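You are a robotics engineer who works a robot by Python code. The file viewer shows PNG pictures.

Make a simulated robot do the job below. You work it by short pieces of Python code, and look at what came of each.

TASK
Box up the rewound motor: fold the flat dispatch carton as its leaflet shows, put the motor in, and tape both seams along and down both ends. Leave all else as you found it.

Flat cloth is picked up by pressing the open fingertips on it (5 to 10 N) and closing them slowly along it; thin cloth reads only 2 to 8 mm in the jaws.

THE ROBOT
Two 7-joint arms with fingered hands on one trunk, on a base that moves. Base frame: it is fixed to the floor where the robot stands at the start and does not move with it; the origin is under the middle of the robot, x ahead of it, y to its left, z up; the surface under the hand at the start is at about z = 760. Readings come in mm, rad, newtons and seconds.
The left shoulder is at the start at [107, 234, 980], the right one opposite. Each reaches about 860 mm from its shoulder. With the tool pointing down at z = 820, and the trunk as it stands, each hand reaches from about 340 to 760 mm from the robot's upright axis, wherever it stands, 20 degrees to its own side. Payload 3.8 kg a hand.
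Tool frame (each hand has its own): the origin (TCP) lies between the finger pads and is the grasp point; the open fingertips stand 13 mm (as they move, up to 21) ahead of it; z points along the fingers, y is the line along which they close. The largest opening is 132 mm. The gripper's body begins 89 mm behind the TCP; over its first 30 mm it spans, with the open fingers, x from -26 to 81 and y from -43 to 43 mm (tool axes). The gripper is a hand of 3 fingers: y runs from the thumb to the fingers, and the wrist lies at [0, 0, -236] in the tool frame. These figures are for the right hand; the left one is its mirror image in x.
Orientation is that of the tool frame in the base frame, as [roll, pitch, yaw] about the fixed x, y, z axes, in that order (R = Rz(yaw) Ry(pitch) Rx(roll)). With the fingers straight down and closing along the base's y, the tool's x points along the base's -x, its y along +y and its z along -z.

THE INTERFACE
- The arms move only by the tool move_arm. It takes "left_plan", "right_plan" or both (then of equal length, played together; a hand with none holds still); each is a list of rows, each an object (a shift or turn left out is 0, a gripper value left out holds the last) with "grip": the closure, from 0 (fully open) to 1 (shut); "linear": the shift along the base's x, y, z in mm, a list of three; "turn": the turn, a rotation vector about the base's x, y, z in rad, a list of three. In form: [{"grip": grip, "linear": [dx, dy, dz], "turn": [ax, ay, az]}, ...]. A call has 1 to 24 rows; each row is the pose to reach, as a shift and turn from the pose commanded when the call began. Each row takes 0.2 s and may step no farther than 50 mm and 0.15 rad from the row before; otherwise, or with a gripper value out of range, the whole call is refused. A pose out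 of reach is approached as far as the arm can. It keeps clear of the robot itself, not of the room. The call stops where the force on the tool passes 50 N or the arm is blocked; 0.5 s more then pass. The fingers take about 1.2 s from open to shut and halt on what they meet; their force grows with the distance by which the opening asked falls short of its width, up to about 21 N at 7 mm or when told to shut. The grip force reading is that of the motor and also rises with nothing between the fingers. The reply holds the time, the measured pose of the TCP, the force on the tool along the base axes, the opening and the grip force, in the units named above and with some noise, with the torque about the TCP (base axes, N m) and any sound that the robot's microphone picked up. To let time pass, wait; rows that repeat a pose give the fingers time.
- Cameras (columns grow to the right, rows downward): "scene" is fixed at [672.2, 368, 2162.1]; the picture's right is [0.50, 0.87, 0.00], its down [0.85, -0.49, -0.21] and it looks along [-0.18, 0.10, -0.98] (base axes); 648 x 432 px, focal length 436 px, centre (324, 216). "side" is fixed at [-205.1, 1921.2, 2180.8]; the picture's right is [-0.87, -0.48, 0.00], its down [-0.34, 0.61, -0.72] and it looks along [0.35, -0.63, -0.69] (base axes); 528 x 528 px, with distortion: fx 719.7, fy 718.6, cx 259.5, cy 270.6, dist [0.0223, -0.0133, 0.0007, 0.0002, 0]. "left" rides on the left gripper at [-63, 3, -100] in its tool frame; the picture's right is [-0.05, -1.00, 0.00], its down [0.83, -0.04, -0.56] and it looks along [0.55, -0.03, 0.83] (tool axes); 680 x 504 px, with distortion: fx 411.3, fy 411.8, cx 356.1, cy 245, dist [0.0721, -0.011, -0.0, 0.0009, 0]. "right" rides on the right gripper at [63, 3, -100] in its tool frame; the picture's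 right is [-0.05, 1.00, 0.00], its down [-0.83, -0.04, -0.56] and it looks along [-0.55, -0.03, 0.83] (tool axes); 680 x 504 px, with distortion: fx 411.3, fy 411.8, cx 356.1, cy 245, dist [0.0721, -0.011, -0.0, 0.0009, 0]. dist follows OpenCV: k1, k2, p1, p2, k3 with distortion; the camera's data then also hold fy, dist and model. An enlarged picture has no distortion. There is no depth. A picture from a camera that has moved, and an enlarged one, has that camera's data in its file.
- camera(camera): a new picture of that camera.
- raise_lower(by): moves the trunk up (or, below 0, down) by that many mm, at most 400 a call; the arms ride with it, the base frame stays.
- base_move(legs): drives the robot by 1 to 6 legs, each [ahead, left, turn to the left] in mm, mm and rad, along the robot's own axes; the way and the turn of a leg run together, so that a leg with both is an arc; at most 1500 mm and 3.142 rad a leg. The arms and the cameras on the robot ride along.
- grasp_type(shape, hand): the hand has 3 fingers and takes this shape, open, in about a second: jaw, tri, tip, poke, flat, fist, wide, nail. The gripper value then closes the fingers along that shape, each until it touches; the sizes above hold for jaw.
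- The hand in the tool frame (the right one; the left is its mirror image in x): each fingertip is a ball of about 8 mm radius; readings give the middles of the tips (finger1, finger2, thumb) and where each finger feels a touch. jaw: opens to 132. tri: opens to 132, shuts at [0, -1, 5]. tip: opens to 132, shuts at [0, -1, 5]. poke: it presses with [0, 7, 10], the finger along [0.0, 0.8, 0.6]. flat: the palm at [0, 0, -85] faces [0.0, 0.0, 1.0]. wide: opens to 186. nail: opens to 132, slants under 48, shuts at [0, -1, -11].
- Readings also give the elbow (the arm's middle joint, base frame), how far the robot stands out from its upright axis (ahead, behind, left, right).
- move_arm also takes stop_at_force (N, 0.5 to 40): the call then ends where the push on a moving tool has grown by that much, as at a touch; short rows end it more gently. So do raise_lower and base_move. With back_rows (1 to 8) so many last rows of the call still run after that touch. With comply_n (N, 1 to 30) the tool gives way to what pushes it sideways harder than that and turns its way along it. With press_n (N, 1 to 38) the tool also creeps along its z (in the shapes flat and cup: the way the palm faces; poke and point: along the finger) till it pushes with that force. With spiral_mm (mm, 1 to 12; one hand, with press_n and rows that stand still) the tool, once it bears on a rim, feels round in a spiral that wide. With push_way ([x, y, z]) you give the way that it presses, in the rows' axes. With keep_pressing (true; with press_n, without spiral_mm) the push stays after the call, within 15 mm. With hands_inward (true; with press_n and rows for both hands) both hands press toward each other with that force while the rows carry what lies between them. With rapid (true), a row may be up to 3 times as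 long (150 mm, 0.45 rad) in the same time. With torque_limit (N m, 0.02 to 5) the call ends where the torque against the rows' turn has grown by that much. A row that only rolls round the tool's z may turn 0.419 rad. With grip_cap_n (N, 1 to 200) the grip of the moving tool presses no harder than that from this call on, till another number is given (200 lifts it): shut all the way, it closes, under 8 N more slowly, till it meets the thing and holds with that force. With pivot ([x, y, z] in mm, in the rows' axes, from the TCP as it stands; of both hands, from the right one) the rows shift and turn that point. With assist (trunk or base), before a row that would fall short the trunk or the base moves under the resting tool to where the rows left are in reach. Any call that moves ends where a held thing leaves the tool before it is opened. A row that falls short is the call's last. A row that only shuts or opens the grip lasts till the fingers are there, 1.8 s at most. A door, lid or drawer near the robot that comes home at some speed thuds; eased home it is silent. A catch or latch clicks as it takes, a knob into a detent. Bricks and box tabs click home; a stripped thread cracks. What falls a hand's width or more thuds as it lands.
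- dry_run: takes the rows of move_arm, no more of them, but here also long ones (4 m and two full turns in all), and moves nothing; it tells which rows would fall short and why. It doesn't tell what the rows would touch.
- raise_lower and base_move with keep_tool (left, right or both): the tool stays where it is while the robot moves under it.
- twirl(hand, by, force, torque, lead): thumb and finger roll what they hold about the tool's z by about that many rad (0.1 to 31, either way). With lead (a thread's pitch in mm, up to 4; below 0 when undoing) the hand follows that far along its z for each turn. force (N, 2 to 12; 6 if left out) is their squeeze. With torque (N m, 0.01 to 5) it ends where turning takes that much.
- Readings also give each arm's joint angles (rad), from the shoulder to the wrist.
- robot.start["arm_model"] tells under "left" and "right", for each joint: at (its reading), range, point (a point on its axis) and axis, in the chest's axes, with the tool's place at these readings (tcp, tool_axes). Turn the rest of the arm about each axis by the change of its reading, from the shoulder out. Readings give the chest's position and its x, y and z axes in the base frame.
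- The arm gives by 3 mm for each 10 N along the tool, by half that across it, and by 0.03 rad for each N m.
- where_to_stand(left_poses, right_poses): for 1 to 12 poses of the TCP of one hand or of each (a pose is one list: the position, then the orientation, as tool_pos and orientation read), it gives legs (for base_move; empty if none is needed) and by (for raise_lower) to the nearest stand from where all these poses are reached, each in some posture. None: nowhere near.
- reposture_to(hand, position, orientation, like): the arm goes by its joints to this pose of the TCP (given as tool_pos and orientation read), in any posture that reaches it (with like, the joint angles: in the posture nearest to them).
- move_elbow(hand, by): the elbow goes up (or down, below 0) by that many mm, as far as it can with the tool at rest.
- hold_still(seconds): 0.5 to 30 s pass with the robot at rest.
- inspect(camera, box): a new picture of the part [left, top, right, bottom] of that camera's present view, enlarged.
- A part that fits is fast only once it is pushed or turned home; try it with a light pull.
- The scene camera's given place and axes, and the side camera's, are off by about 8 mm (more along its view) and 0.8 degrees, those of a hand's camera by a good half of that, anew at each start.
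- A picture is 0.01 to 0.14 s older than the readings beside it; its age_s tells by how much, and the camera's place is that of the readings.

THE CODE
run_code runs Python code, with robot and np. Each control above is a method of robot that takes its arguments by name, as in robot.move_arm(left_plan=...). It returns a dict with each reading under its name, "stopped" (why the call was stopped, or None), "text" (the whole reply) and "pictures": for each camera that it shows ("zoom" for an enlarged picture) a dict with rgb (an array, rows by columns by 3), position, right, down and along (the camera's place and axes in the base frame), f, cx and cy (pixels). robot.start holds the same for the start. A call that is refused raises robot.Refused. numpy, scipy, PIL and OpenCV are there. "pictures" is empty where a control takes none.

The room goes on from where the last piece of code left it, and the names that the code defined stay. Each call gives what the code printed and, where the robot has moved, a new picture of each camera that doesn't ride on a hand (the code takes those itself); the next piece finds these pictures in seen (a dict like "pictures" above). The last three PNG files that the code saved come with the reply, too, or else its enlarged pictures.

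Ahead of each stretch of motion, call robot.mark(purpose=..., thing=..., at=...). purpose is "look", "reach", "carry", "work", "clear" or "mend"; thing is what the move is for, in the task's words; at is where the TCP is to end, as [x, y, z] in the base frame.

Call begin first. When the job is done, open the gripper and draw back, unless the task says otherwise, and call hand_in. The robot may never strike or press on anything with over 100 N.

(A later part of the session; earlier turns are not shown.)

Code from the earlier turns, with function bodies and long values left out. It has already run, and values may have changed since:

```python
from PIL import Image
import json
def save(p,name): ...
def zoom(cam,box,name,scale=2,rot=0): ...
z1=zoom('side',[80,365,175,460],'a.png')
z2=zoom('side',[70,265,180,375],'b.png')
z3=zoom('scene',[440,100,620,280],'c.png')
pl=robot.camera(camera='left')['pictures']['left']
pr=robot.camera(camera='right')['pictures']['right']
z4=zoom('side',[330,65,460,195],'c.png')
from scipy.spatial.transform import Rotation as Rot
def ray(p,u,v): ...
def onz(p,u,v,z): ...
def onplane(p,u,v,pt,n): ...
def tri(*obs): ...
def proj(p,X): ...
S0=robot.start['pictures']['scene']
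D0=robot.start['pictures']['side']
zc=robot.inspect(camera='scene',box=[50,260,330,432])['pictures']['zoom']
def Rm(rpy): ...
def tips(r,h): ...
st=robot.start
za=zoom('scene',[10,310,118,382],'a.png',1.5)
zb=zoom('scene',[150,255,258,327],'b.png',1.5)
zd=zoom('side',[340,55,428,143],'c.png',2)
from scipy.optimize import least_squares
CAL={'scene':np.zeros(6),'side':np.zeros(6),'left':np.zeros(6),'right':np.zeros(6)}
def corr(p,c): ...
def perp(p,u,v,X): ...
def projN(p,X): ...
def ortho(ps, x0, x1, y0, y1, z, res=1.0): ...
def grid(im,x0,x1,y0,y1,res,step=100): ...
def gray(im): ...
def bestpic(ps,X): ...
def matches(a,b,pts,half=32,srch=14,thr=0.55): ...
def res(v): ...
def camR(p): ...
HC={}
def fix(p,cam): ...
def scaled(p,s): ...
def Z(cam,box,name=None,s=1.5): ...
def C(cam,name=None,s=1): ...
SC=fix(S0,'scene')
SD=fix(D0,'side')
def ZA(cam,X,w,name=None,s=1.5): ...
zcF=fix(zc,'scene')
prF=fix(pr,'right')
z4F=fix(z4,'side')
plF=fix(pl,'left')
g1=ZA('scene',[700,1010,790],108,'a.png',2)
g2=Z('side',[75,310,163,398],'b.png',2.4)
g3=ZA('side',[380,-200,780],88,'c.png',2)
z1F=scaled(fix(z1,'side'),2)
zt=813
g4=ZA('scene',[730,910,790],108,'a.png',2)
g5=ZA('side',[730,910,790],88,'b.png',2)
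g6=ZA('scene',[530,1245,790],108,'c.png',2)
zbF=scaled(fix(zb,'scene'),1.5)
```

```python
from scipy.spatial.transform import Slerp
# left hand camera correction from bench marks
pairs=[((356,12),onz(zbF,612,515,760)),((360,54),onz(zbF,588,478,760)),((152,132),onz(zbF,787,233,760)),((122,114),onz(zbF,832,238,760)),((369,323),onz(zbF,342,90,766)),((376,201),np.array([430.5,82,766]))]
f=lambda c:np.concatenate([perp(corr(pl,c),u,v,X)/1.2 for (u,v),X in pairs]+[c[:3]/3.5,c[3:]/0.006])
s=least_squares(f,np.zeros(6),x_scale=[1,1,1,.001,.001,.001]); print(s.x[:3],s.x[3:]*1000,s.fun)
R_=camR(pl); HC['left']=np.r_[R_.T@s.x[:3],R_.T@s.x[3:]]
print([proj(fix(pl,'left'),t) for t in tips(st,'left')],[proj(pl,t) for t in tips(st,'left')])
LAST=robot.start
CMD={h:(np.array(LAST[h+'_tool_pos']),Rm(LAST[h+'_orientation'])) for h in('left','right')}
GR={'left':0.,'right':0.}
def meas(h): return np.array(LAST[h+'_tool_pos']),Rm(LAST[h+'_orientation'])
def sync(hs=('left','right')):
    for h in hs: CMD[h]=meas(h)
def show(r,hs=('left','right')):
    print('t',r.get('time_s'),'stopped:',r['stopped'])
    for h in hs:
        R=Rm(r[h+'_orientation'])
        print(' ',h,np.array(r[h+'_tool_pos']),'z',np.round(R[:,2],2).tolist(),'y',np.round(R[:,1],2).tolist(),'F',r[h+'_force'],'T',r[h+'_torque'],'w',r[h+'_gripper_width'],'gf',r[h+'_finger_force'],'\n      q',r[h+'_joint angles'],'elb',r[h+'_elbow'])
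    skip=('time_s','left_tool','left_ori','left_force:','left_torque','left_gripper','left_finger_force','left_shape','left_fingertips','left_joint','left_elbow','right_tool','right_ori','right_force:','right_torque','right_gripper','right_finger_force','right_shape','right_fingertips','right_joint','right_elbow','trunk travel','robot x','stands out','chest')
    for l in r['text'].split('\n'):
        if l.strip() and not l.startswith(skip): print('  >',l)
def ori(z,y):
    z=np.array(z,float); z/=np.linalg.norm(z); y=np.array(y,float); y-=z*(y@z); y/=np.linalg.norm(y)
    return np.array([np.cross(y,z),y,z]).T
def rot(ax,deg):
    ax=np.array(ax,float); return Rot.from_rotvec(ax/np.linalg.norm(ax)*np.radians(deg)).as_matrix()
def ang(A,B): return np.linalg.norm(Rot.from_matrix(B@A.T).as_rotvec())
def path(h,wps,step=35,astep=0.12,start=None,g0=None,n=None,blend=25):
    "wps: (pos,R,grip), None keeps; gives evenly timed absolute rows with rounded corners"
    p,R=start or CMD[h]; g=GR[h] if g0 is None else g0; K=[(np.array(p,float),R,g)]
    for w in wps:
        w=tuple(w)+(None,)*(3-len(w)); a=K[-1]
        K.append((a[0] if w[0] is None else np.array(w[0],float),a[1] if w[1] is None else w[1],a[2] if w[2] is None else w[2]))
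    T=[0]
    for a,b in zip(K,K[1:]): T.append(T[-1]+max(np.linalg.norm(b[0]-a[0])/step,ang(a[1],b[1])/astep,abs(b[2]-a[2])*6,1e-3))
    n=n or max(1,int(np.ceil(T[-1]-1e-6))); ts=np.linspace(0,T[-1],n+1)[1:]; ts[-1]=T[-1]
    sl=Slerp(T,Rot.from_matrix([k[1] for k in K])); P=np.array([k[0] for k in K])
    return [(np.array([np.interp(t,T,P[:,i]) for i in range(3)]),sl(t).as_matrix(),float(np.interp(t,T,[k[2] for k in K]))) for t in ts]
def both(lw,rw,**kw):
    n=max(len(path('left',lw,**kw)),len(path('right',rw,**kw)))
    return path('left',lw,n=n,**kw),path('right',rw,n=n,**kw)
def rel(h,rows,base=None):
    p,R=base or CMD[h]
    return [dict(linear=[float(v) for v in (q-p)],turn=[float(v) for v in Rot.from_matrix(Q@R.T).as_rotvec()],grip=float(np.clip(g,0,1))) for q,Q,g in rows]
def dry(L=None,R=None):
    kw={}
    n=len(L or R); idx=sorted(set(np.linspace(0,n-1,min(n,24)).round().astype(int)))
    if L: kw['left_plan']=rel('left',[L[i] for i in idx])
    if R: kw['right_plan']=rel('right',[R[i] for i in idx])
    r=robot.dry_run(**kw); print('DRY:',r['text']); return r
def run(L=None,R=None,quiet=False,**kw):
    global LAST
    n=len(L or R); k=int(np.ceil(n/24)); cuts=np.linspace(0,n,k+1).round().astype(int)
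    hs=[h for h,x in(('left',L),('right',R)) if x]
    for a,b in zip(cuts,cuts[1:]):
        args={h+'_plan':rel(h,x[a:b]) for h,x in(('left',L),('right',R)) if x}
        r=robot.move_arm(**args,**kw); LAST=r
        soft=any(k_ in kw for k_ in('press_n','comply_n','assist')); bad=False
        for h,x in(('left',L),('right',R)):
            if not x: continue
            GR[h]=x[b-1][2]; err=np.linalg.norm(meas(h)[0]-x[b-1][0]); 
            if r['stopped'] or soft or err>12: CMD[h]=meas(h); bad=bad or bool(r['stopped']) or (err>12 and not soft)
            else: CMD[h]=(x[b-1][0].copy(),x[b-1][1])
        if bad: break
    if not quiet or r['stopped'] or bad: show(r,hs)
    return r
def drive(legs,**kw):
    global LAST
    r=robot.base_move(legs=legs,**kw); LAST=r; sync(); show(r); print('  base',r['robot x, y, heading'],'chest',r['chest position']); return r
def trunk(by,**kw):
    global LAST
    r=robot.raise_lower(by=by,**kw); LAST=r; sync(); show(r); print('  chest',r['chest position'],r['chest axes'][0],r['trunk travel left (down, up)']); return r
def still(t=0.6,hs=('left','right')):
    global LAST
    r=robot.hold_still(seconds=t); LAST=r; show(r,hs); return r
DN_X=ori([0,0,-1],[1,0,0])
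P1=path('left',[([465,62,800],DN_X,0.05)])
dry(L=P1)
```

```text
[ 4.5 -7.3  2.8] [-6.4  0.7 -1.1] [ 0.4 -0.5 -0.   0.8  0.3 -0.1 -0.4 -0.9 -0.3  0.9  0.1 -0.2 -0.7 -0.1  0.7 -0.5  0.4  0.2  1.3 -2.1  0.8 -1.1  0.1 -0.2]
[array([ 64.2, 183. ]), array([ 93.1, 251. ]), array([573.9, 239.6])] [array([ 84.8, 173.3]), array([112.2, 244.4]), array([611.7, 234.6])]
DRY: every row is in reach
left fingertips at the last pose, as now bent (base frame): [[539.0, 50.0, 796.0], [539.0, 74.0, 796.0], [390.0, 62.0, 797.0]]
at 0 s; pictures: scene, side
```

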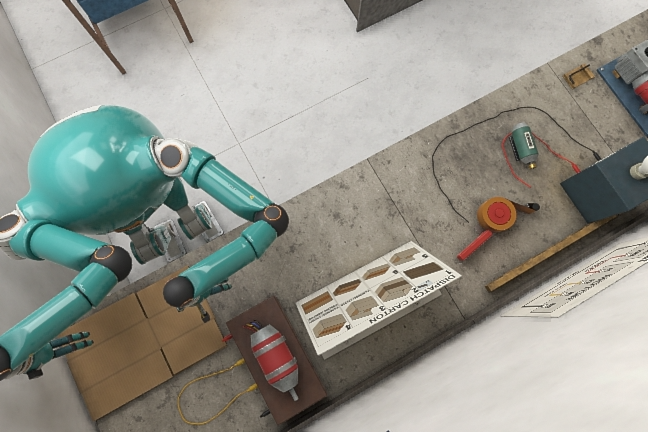

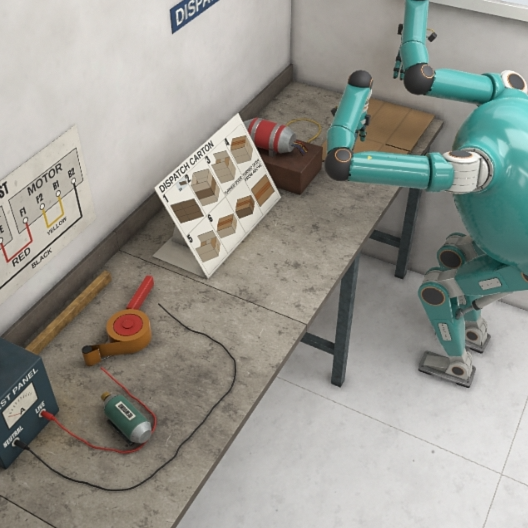

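```python
robot.mark(purpose='reach',thing='flat dispatch carton',at=[465,62,780])
run(L=path('left',[([465,62,790],DN_X,0.0)]))
r=run(L=path('left',[([465,62,770],None,None)],step=10),stop_at_force=4)
print(r['text'])
C('left','a.png')
```

```text
t 3.3 stopped: None
  left [465.3  62.7 790.7] z [0.0, 0.0, -1.0] y [1.0, -0.0, 0.0] F [-1.0, -0.4, -0.6] T [0.01, 0.0, -0.04] w 131.6 gf 0.0 
      q [2.012, 0.916, -1.131, 1.941, -1.515, 1.698, -1.667] elb [408.6, 354.3, 985.8]
  > left joints allow a turn about the tool's z of: [1.222, -4.712]
t 4.7 stopped: stopped in row 2 (left hand): the force on the tool changed by as much as was asked; the commanded pose now lies on the row's line, as far along as the tool got
  left [463.9  61.6 780.3] z [0.0, -0.0, -1.0] y [1.0, -0.0, 0.0] F [0.8, -0.1, 1.4] T [-0.04, -0.04, 0.03] w 131.6 gf 0.0 
      q [1.993, 0.915, -1.14, 1.944, -1.538, 1.684, -1.665] elb [403.8, 353.1, 982.1]
  > left_touch: [[-11.0, 73.8, 13.3], -, [0.2, -75.0, 12.3]]
  > left joints allow a turn about the tool's z of: [1.222, -4.712]
  > stopped in row 2 (left hand): the force on the tool changed by as much as was asked; the commanded pose now lies on the row's line, as far along as the tool got
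time_s: 4.7
left_tool_pos: [463.9, 61.6, 780.3]
left_orientation: [3.139, 0.001, 1.569]
left_force: [0.8, -0.1, 1.4]
left_torque: [-0.04, -0.04, 0.03]
left_gripper_width: 131.6
left_finger_force: 0.0
left_shape: jaw
left_fingertips: [[-11.8, 74.7, 4.6], [11.5, 74.1, 4.9], [-0.7, -74.9, 3.8]]
left_touch: [[-11.0, 73.8, 13.3], -, [0.2, -75.0, 12.3]]
left_joint angles: [1.993, 0.915, -1.14, 1.944, -1.538, 1.684, -1.665]
left_elbow: [403.8, 353.1, 982.1]
right_tool_pos: [440.3, -253.8, 988.3]
right_orientation: [3.141, 0.001, 3.141]
right_force: [-0.3, -0.1, 0.8]
right_torque: [0.0, 0.01, 0.01]
right_gripper_width: 132.0
right_finger_force: 0.1
right_shape: jaw
right_fingertips: [[11.8, 73.7, 5.1], [-11.8, 74.2, 4.8], [0.3, -75.4, 4.5]]
right_joint angles: [2.658, -0.267, 1.466, 1.904, 1.11, 2.009, 0.347]
right_elbow: [324.4, -13.9, 1085.9]
left joints allow a turn about the tool's z of: [1.222, -4.712]
trunk travel left (down, up): [-276.0, 206.0]
robot x, y, heading: [2.9, -0.8, 0.003]
stands out: [548.0, 294.0, 415.0, 339.0]
chest position: [59.8, -0.4, 979.6]
chest axes: [[0.8301, 0.0, -0.5576], [0.0, 1.0, 0.0], [0.5576, 0.0, 0.8301]]
stopped in row 2 (left hand): the force on the tool changed by as much as was asked; the commanded pose now lies on the row's line, as far along as the tool got
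at 5 s; pictures: scene, side, a.png
```

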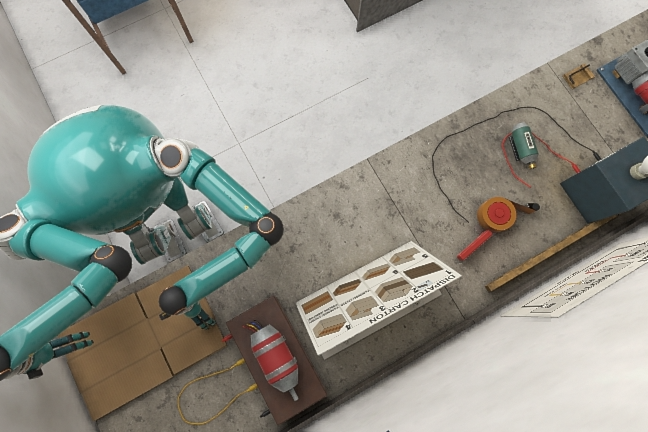

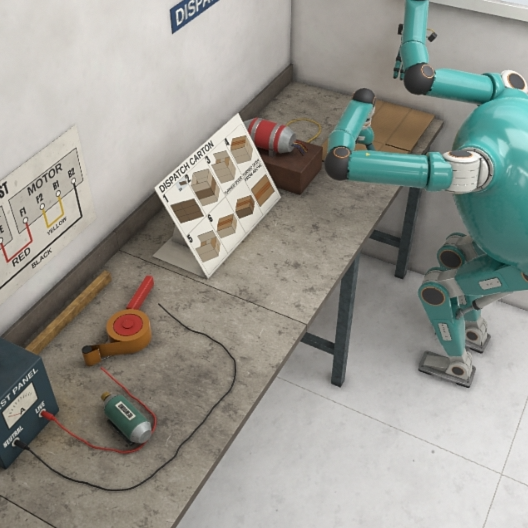

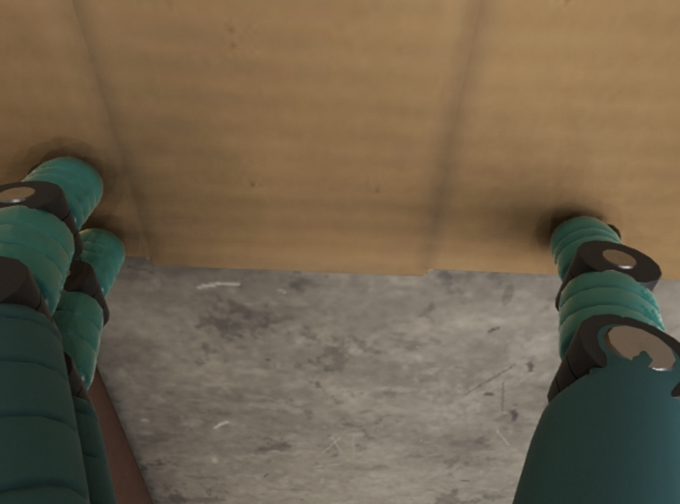

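```python
robot.mark(purpose='carry',thing='flat dispatch carton',at=[386,700,779])
p,R=CMD['left']
r=run(L=[(p,R,0)]*4,press_n=6,keep_pressing=True)
r=drive([[-80,0,0]])
a=ZA('scene',[420,-100,770],280,'a.png',2)
b=C('right','b.png')
```

```text
t 5.7 stopped: None
  left [465.   61.4 780. ] z [0.0, -0.0, -1.0] y [1.0, -0.0, 0.0] F [0.2, 0.8, 6.7] T [-0.06, 0.03, 0.0] w 131.7 gf 0.0 
      q [1.991, 0.915, -1.14, 1.946, -1.541, 1.682, -1.665] elb [409.2, 354.0, 982.5]
  > left_mean force: [-0.15, 0.3, 4.61]
  > left_still pressing with: 6
  > left_touch: [[-12.4, 74.2, 11.9], [10.7, 74.1, 12.0], [0.8, -74.7, 10.5]]
  > right_mean force: [-0.01, 0.03, -0.1]
  > left joints allow a turn about the tool's z of: [1.222, -4.538]
t 7.4 stopped: None
  left [383.8  60.7 780.7] z [0.01, -0.0, -1.0] y [1.0, -0.0, 0.01] F [-1.8, -0.4, 5.7] T [-0.09, -0.19, -0.02] w 130.3 gf 0.0 
      q [1.991, 0.915, -1.14, 1.951, -1.545, 1.681, -1.66] elb [326.9, 351.8, 983.4]
  right [ 359.2 -253.5  988.8] z [0.0, 0.0, -1.0] y [0.0, 1.0, 0.0] F [-0.5, -0.3, -0.3] T [-0.02, 0.0, 0.0] w 132.0 gf 0.1 
      q [2.658, -0.267, 1.466, 1.904, 1.11, 2.009, 0.347] elb [243.2, -12.9, 1087.7]
  > left_touch: [[-13.5, 74.6, 11.9], -, [0.2, -75.8, 11.8]]
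  base [-78.1, -1.1, 0.001] chest [-21.4, 0.2, 979.5]
at 7 s; pictures: scene, side, a.png, b.png
```

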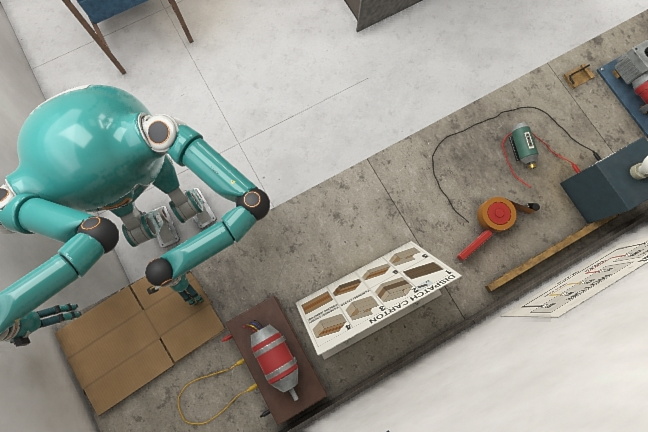

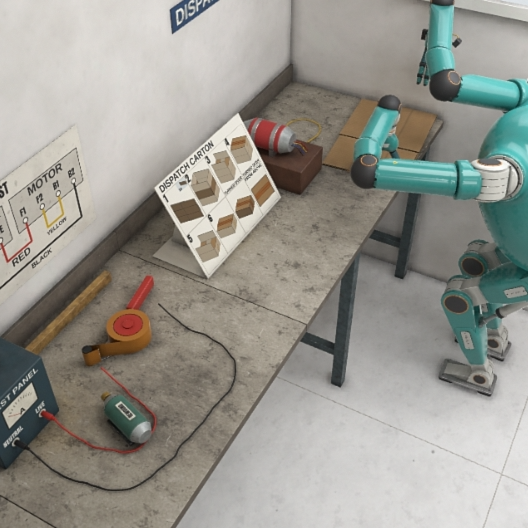

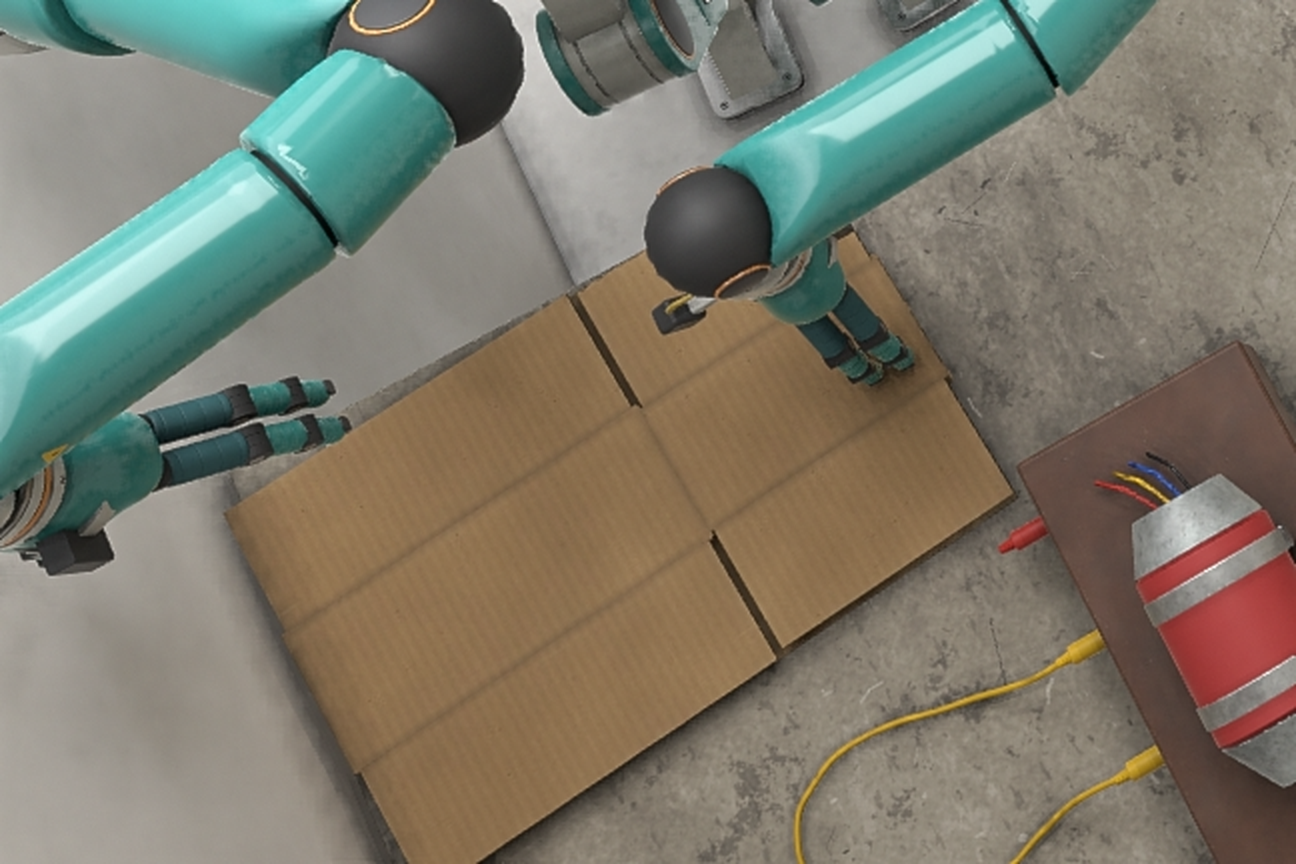

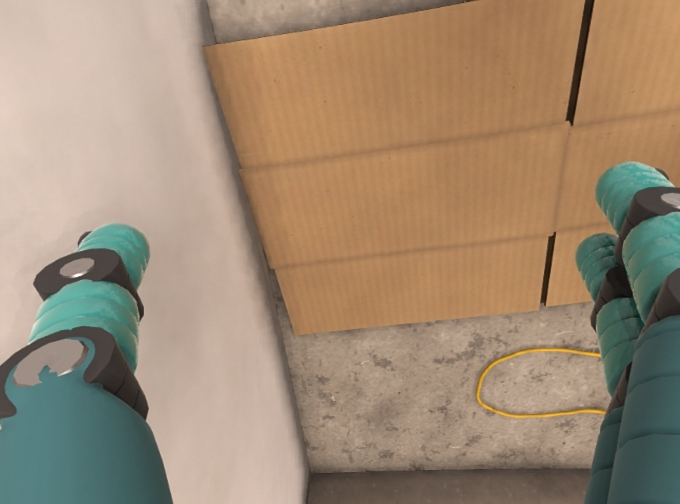

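```python
for n,(u,v,z) in dict(farL=(1015,497,766),nearL=(852,228,766),nearR=(226,514,773),farslot=(776,659,773),nearslot=(567,297,773),crR=(357,772,773)).items(): print(n,onz(a,u,v,z))
for n,(u,v,z) in dict(nearR=(203,47,773),farR=(297,335,773),farslot=(541,311,773)).items(): print(n,onz(b,u,v,z))
print(tri((a,226,514),(b,203,47)),tri((a,776,659),(b,541,311)),tri((a,637,406),(b,570,125)))
```

```text
farL [576.   94.2 766. ]
nearL [361.4  76.2 766. ]
nearR [ 333.6 -362.2  773. ]
farslot [592.6 -85.5 773. ]
nearslot [ 311.9 -110.   773. ]
crR [ 524.7 -348.7  773. ]
nearR [ 333.  -362.5  773. ]
farR [ 614.8 -336.7  773. ]
farslot [593.2 -83.6 773. ]
(array([ 333.2, -363. ,  771.5]), [0.0, 0.0]) (array([592.4, -84.7, 774.3]), [0.5, 0.5]) (array([401.6, -98.3, 774. ]), [0.6, 0.6])
at 7 s; pictures: none, as the robot has not moved
```

```python
p,R=CMD['left']
r=run(L=path('left',[(p,R),(p+[-22,18,0],rot([0,0,1],-6)@R)],step=4,astep=0.015)[:],press_n=16,keep_pressing=True)
a=ZA('scene',[420,-100,770],300,'a.png',2)
b=C('right','b.png')
```

```text
t 9.5 stopped: None
  left [365.   75.7 778.3] z [0.01, -0.01, -1.0] y [1.0, -0.1, 0.01] F [5.1, -3.9, 16.6] T [-0.04, 0.12, 0.31] w 131.5 gf 0.0 
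      q [1.963, 0.974, -1.122, 2.054, -1.538, 1.672, -1.716] elb [318.6, 372.5, 981.8]
  > left_still pressing with: 16
  > left_touch: [[-11.5, 75.0, 11.6], [10.9, 75.3, 11.0], [-0.6, -75.8, 10.0]]
  > left joints allow a turn about the tool's z of: [1.222, -4.712]
at 10 s; pictures: scene, side, a.png, b.png
```

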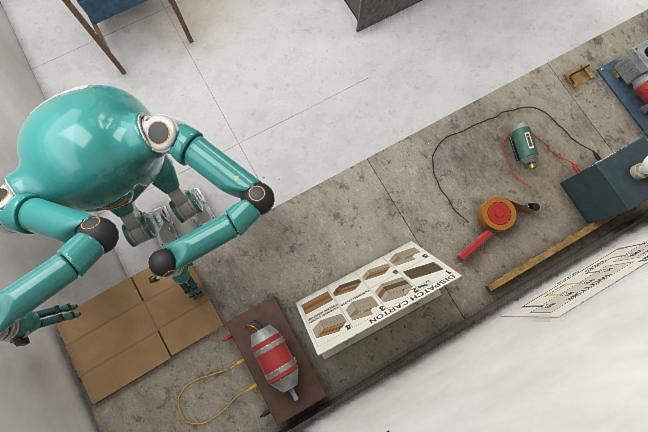

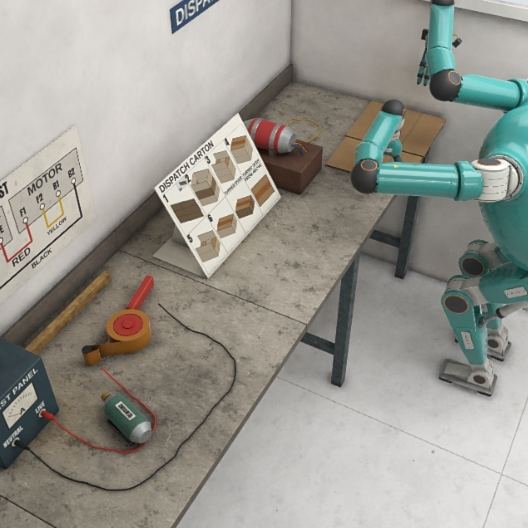

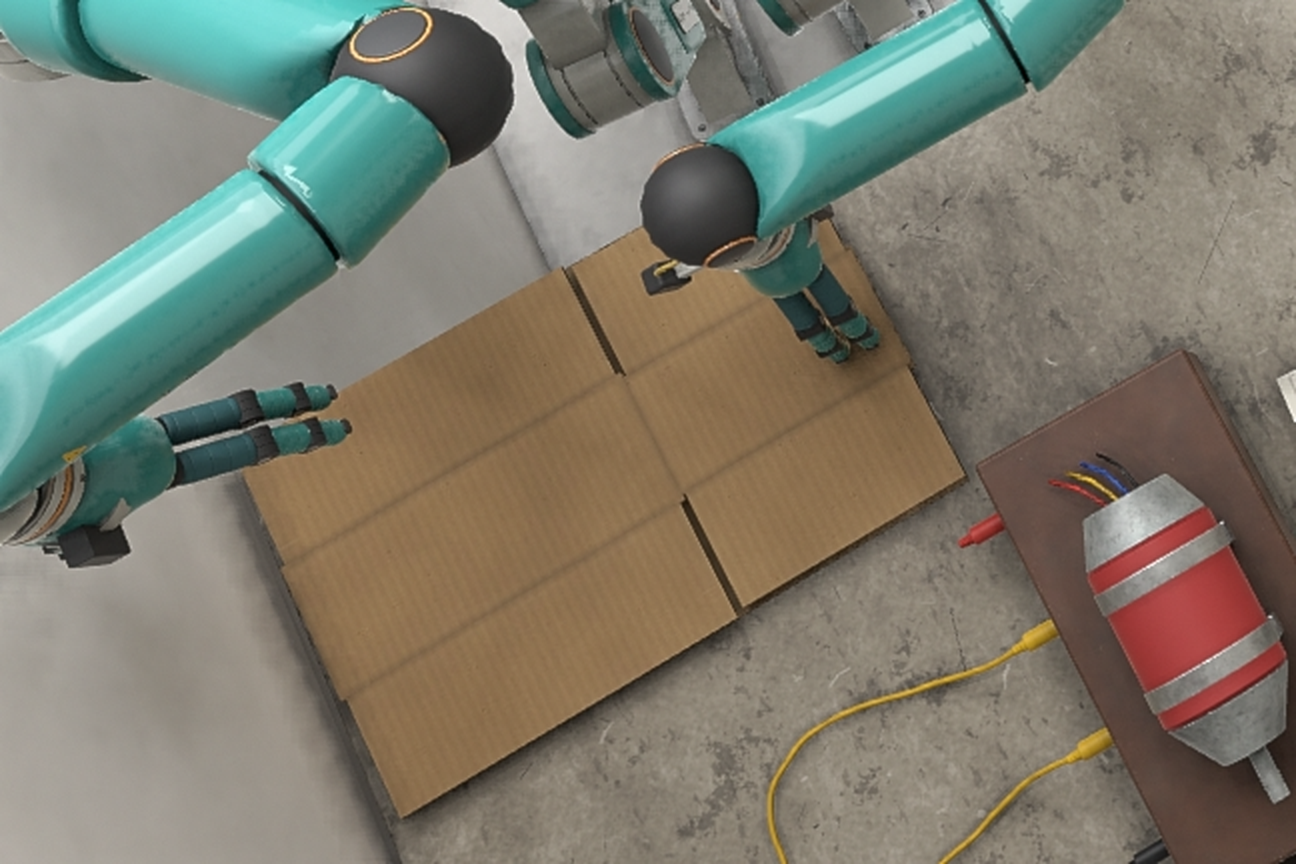

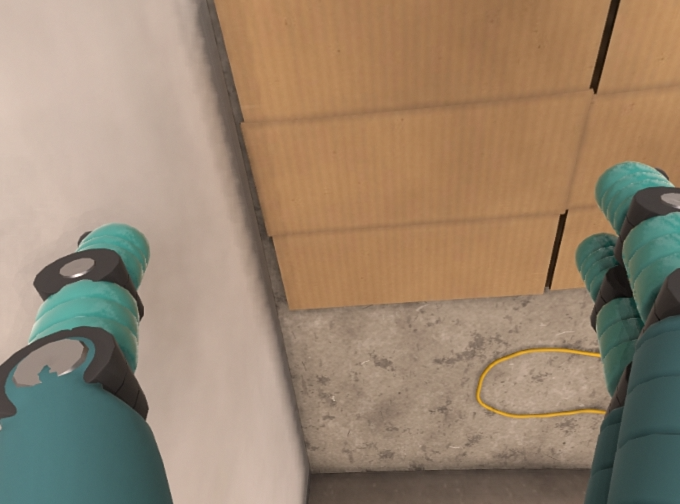

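```python
for n,(u,v,z) in dict(farL=(966,479,766),farR=(403,817,773),farslot=(737,617,773),nearslot=(563,267,773),crR=(344,700,773),crL=(911,364,766),box=(977,466,847),box2=(1185,351,847)).items(): print(n,onz(a,u,v,z))
print(tri((a,403,817),(b,289,310)),tri((a,737,617),(b,544,293)),tri((a,619,373),(b,591,89)))
```

```text
farL [563.3  94.3 766. ]
farR [ 578.2 -338.4  773. ]
farslot [570.2 -85.3 773. ]
nearslot [287.6 -93.  773. ]
crR [ 488.1 -344.4  773. ]
crL [471.5  95.4 766. ]
box [565.5 120.4 847. ]
box2 [566.  278.3 847. ]
(array([ 578.4, -339.7,  772.4]), [0.9, 0.9]) (array([570. , -85.3, 772.5]), [0.3, 0.3]) (array([376.9, -89.3, 771.9]), [0.7, 0.7])
at 10 s; pictures: none, as the robot has not moved
```

```python
p,R=meas('left')
R1=rot([0,0,1],2)@DN_X
run(L=path('left',[([368,76,787],None),([412,76,787],R1),([415,76,781],R1)],step=20),quiet=True)
p=np.array([415,76,781.])
r=run(L=[(p,R1,0)]*3+path('left',[(p+[-24,4,0],rot([0,0,1],-4)@R1)],start=(p,R1),step=5,astep=0.015),press_n=14,keep_pressing=True)
a=ZA('scene',[420,-100,770],300,'a.png',2)
b=C('right','b.png')
```

```text
t 12.7 stopped: None
  left [392.5  82.4 778.5] z [0.0, 0.0, -1.0] y [1.0, -0.04, 0.0] F [5.5, -1.1, 13.6] T [-0.03, 0.08, 0.3] w 131.7 gf 0.1 
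      q [1.963, 0.965, -1.121, 1.948, -1.539, 1.688, -1.752] elb [319.1, 368.2, 981.7]
  > left_still pressing with: 14
  > left_touch: [[-12.8, 78.3, 10.0], [10.9, 74.1, 11.4], [0.0, -74.6, 10.3]]
  > left joints allow a turn about the tool's z of: [1.222, -4.712]
at 13 s; pictures: scene, side, a.png, b.png
```

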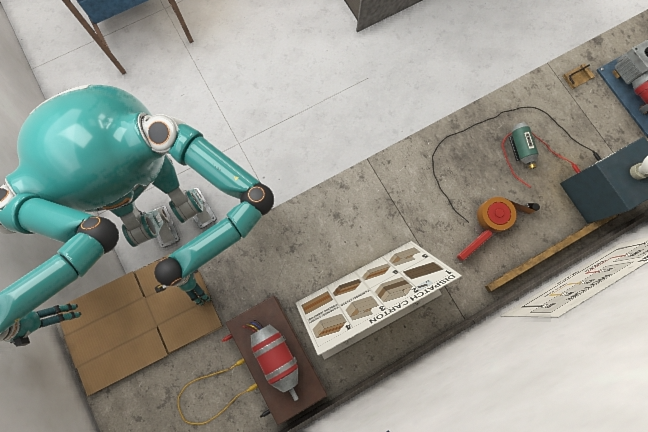

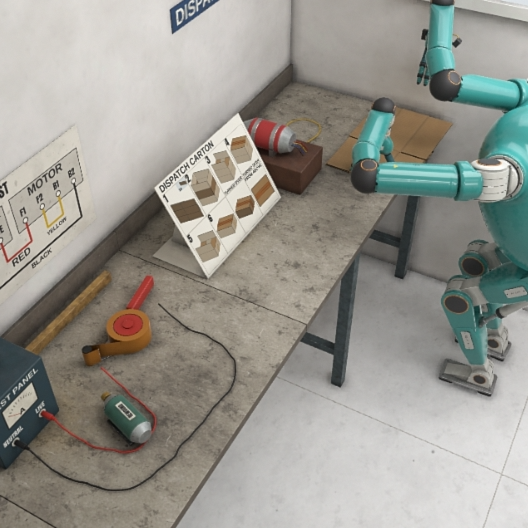

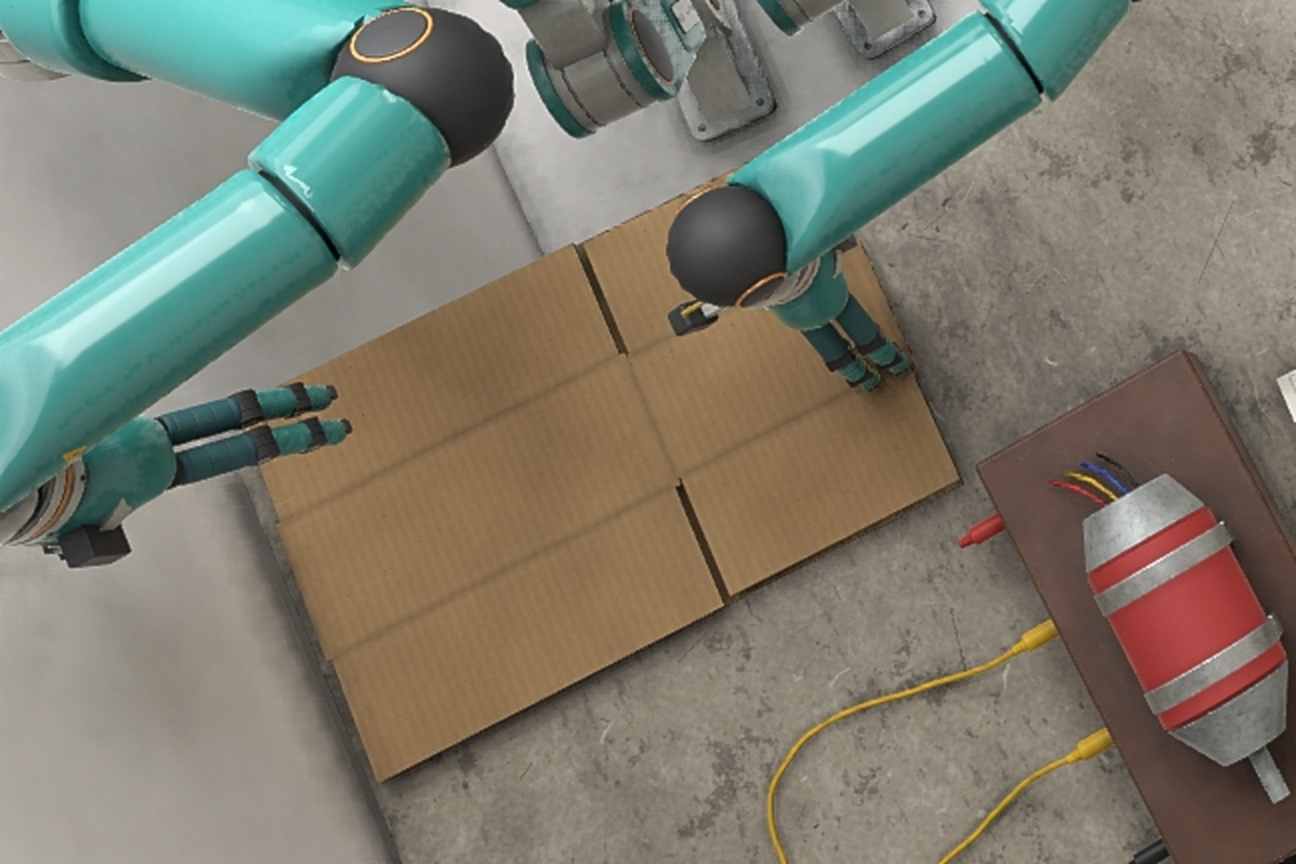

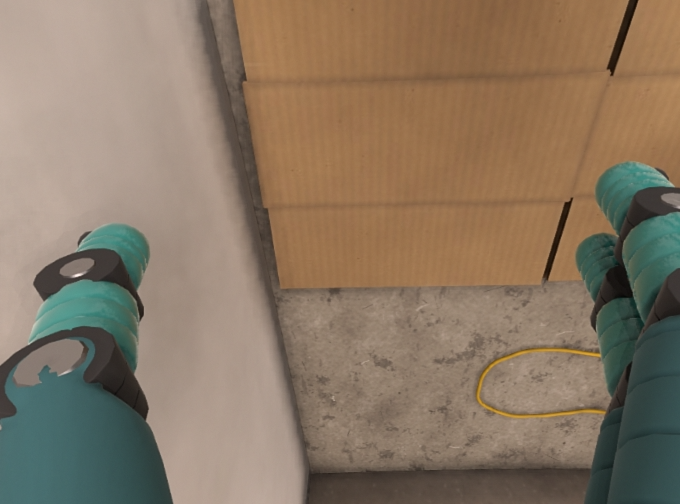

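```python
for n,(u,v,z) in dict(farL=(960,483,766),farR=(383,781,773),farslot=(723,603,773),nearslot=(574,244,773),crR=(329,661,773),crR2=(278,523,773)).items(): print(n,onz(a,u,v,z))
c=C('left','c.png')
print(tips(LAST,'left'))
```

```text
farL [563.7  89.3 766. ]
farR [ 550.1 -341.3  773. ]
farslot [556.9 -89.9 773. ]
nearslot [276.1 -79.4 773. ]
crR [ 459.2 -343.7  773. ]
crR2 [ 355.5 -339.7  773. ]
[[468.2  67.6 773.4]
 [468.5  91.6 773.8]
 [317.6  84.4 773.6]]
at 13 s; pictures: c.png
```

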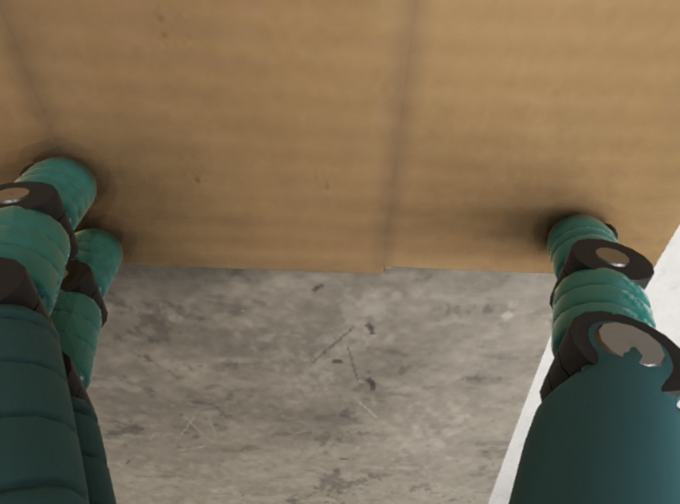

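```python
def cmd_est(h):
    p,R=meas(h); F=np.array(LAST.get(h+'_mean force',LAST[h+'_force']) if False else LAST[h+'_force'],float); T=np.array(LAST[h+'_torque'],float)
    if np.linalg.norm(F)<1.5: F=F*0
    if np.linalg.norm(T)<0.12: T=T*0
    z=R[:,2]; Fz=z*(F@z)
    return p-0.3*Fz-0.15*(F-Fz), Rot.from_rotvec(-0.03*T).as_matrix()@R
print(cmd_est('left')[0],meas('left')[0])
sync(); p,R=CMD['left']
R2=rot([0,0,1],1.8)@R
P=path('left',[(p+[-14,22,0],R),(p+[-14,400,0],R),(p+[-8,610,0],R2)],step=28)
print(len(P)); dry(L=P)
```

```text
[391.7  82.6 774.4] [392.5  82.4 778.5]
22
DRY: left hand would fall short: row 17, 18, 19, 20, 21, 22 (row 17: joint 7 at its end (1 is at the shoulder); short by 29.0 mm and 0.0 rad; another posture of the arm reaches the last pose; with assist the robot looks for a place from which the rows are in reach)
left fingertips at the last pose, as now bent (base frame): [[456.0, 681.0, 766.0], [456.0, 705.0, 767.0], [306.0, 695.0, 767.0]]
at 13 s; pictures: scene, side
```

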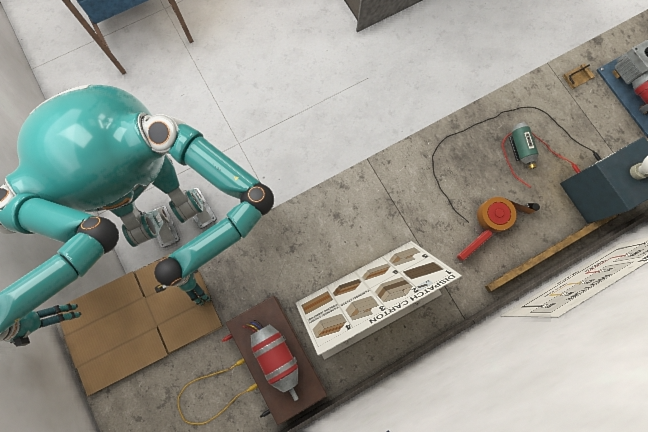

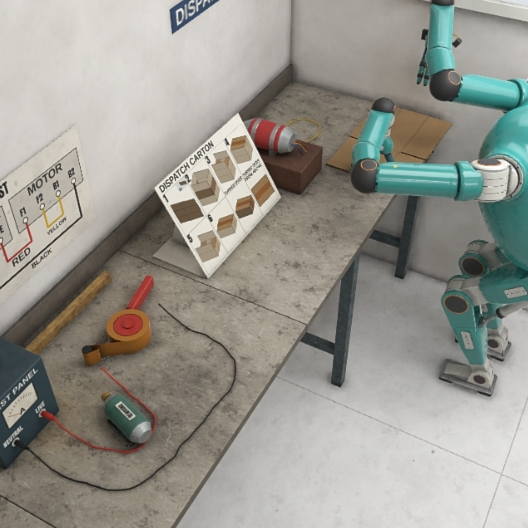

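```python
import re
def cmd_true(h):
    r=robot.dry_run(**{h+'_plan':[dict(linear=[0,0,0])]})
    t=np.array(json.loads(re.search(r'\[\[.*\]\]',r['text']).group(0)))
    return meas(h)[0]+(t-tips(LAST,h)).mean(0)
print(cmd_true('left'))
sync(); p,R=CMD['left']
r=run(L=path('left',[(p+[-16,20,0],R),(p+[-16,45,0],R)],step=10),press_n=15,keep_pressing=True)
a=ZA('scene',[420,-60,770],300,'a.png',2)
```

```text
[388.4  83.5 771.6]
t 14.4 stopped: None
  left [373.3 125.7 779.6] z [0.01, -0.01, -1.0] y [1.0, -0.05, 0.01] F [-0.1, -5.6, 15.3] T [-0.16, -0.36, -0.05] w 131.5 gf 0.0 
      q [1.908, 1.114, -1.082, 2.086, -1.522, 1.669, -1.78] elb [295.2, 413.0, 983.9]
  > left_still pressing with: 15
  > left_touch: [[-14.6, 77.7, 10.6], [11.2, 73.0, 11.9], [-0.1, -76.6, 10.2]]
  > left joints allow a turn about the tool's z of: [1.222, -4.712]
at 14 s; pictures: scene, side, a.png
```

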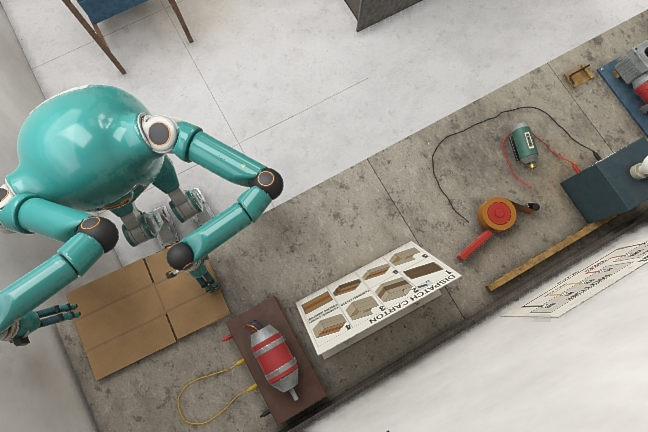

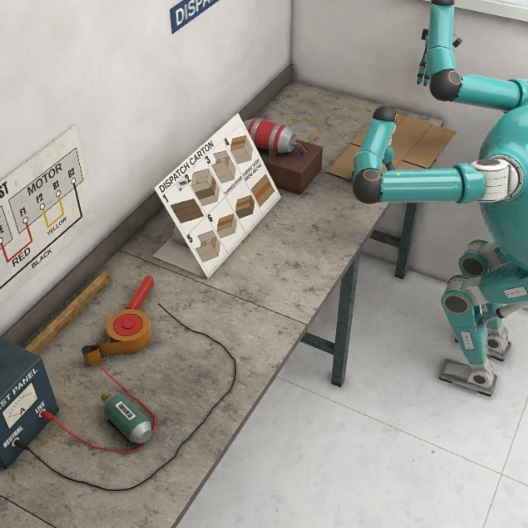

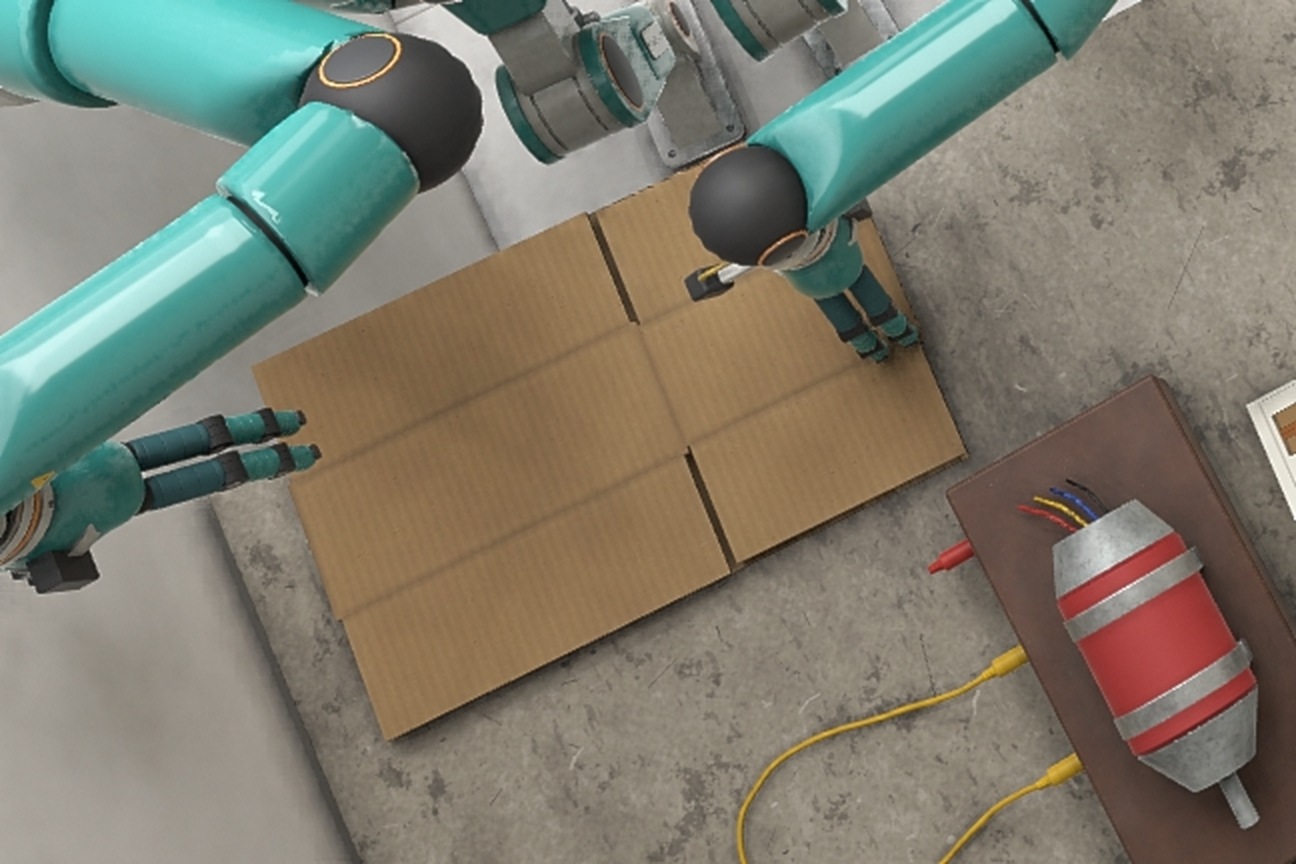

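```python
print(onz(a,967,456,766),onz(a,388,740,773))
r=drive([[0,565,0]],stop_at_force=15)
a=ZA('scene',[420,480,770],300,'a.png',2)
b=C('right','b.png'); c=C('left','c.png')
```

```text
[543.6 128.9 766. ] [ 521.6 -303.6  773. ]
t 25.9 stopped: None
  left [373.5 684.6 779.1] z [0.01, -0.01, -1.0] y [1.0, -0.05, 0.01] F [-0.5, -5.5, 17.1] T [-0.18, -0.21, -0.1] w 132.1 gf 0.0 
      q [1.908, 1.112, -1.082, 2.082, -1.518, 1.669, -1.782] elb [300.7, 973.9, 979.9]
  right [358.  305.4 987.9] z [0.0, 0.0, -1.0] y [0.0, 1.0, 0.0] F [-1.2, -0.2, -0.5] T [0.0, -0.02, -0.01] w 132.0 gf 0.0 
      q [2.658, -0.267, 1.466, 1.904, 1.11, 2.009, 0.347] elb [244.6, 544.1, 1085.0]
  > left_touch: [[-15.2, 77.3, 11.1], [11.5, 73.5, 12.2], [-0.3, -75.6, 11.4]]
  base [-80.5, 557.8, 0.001] chest [-22.1, 559.9, 978.9]
at 26 s; pictures: scene, side, a.png, b.png, c.png
```

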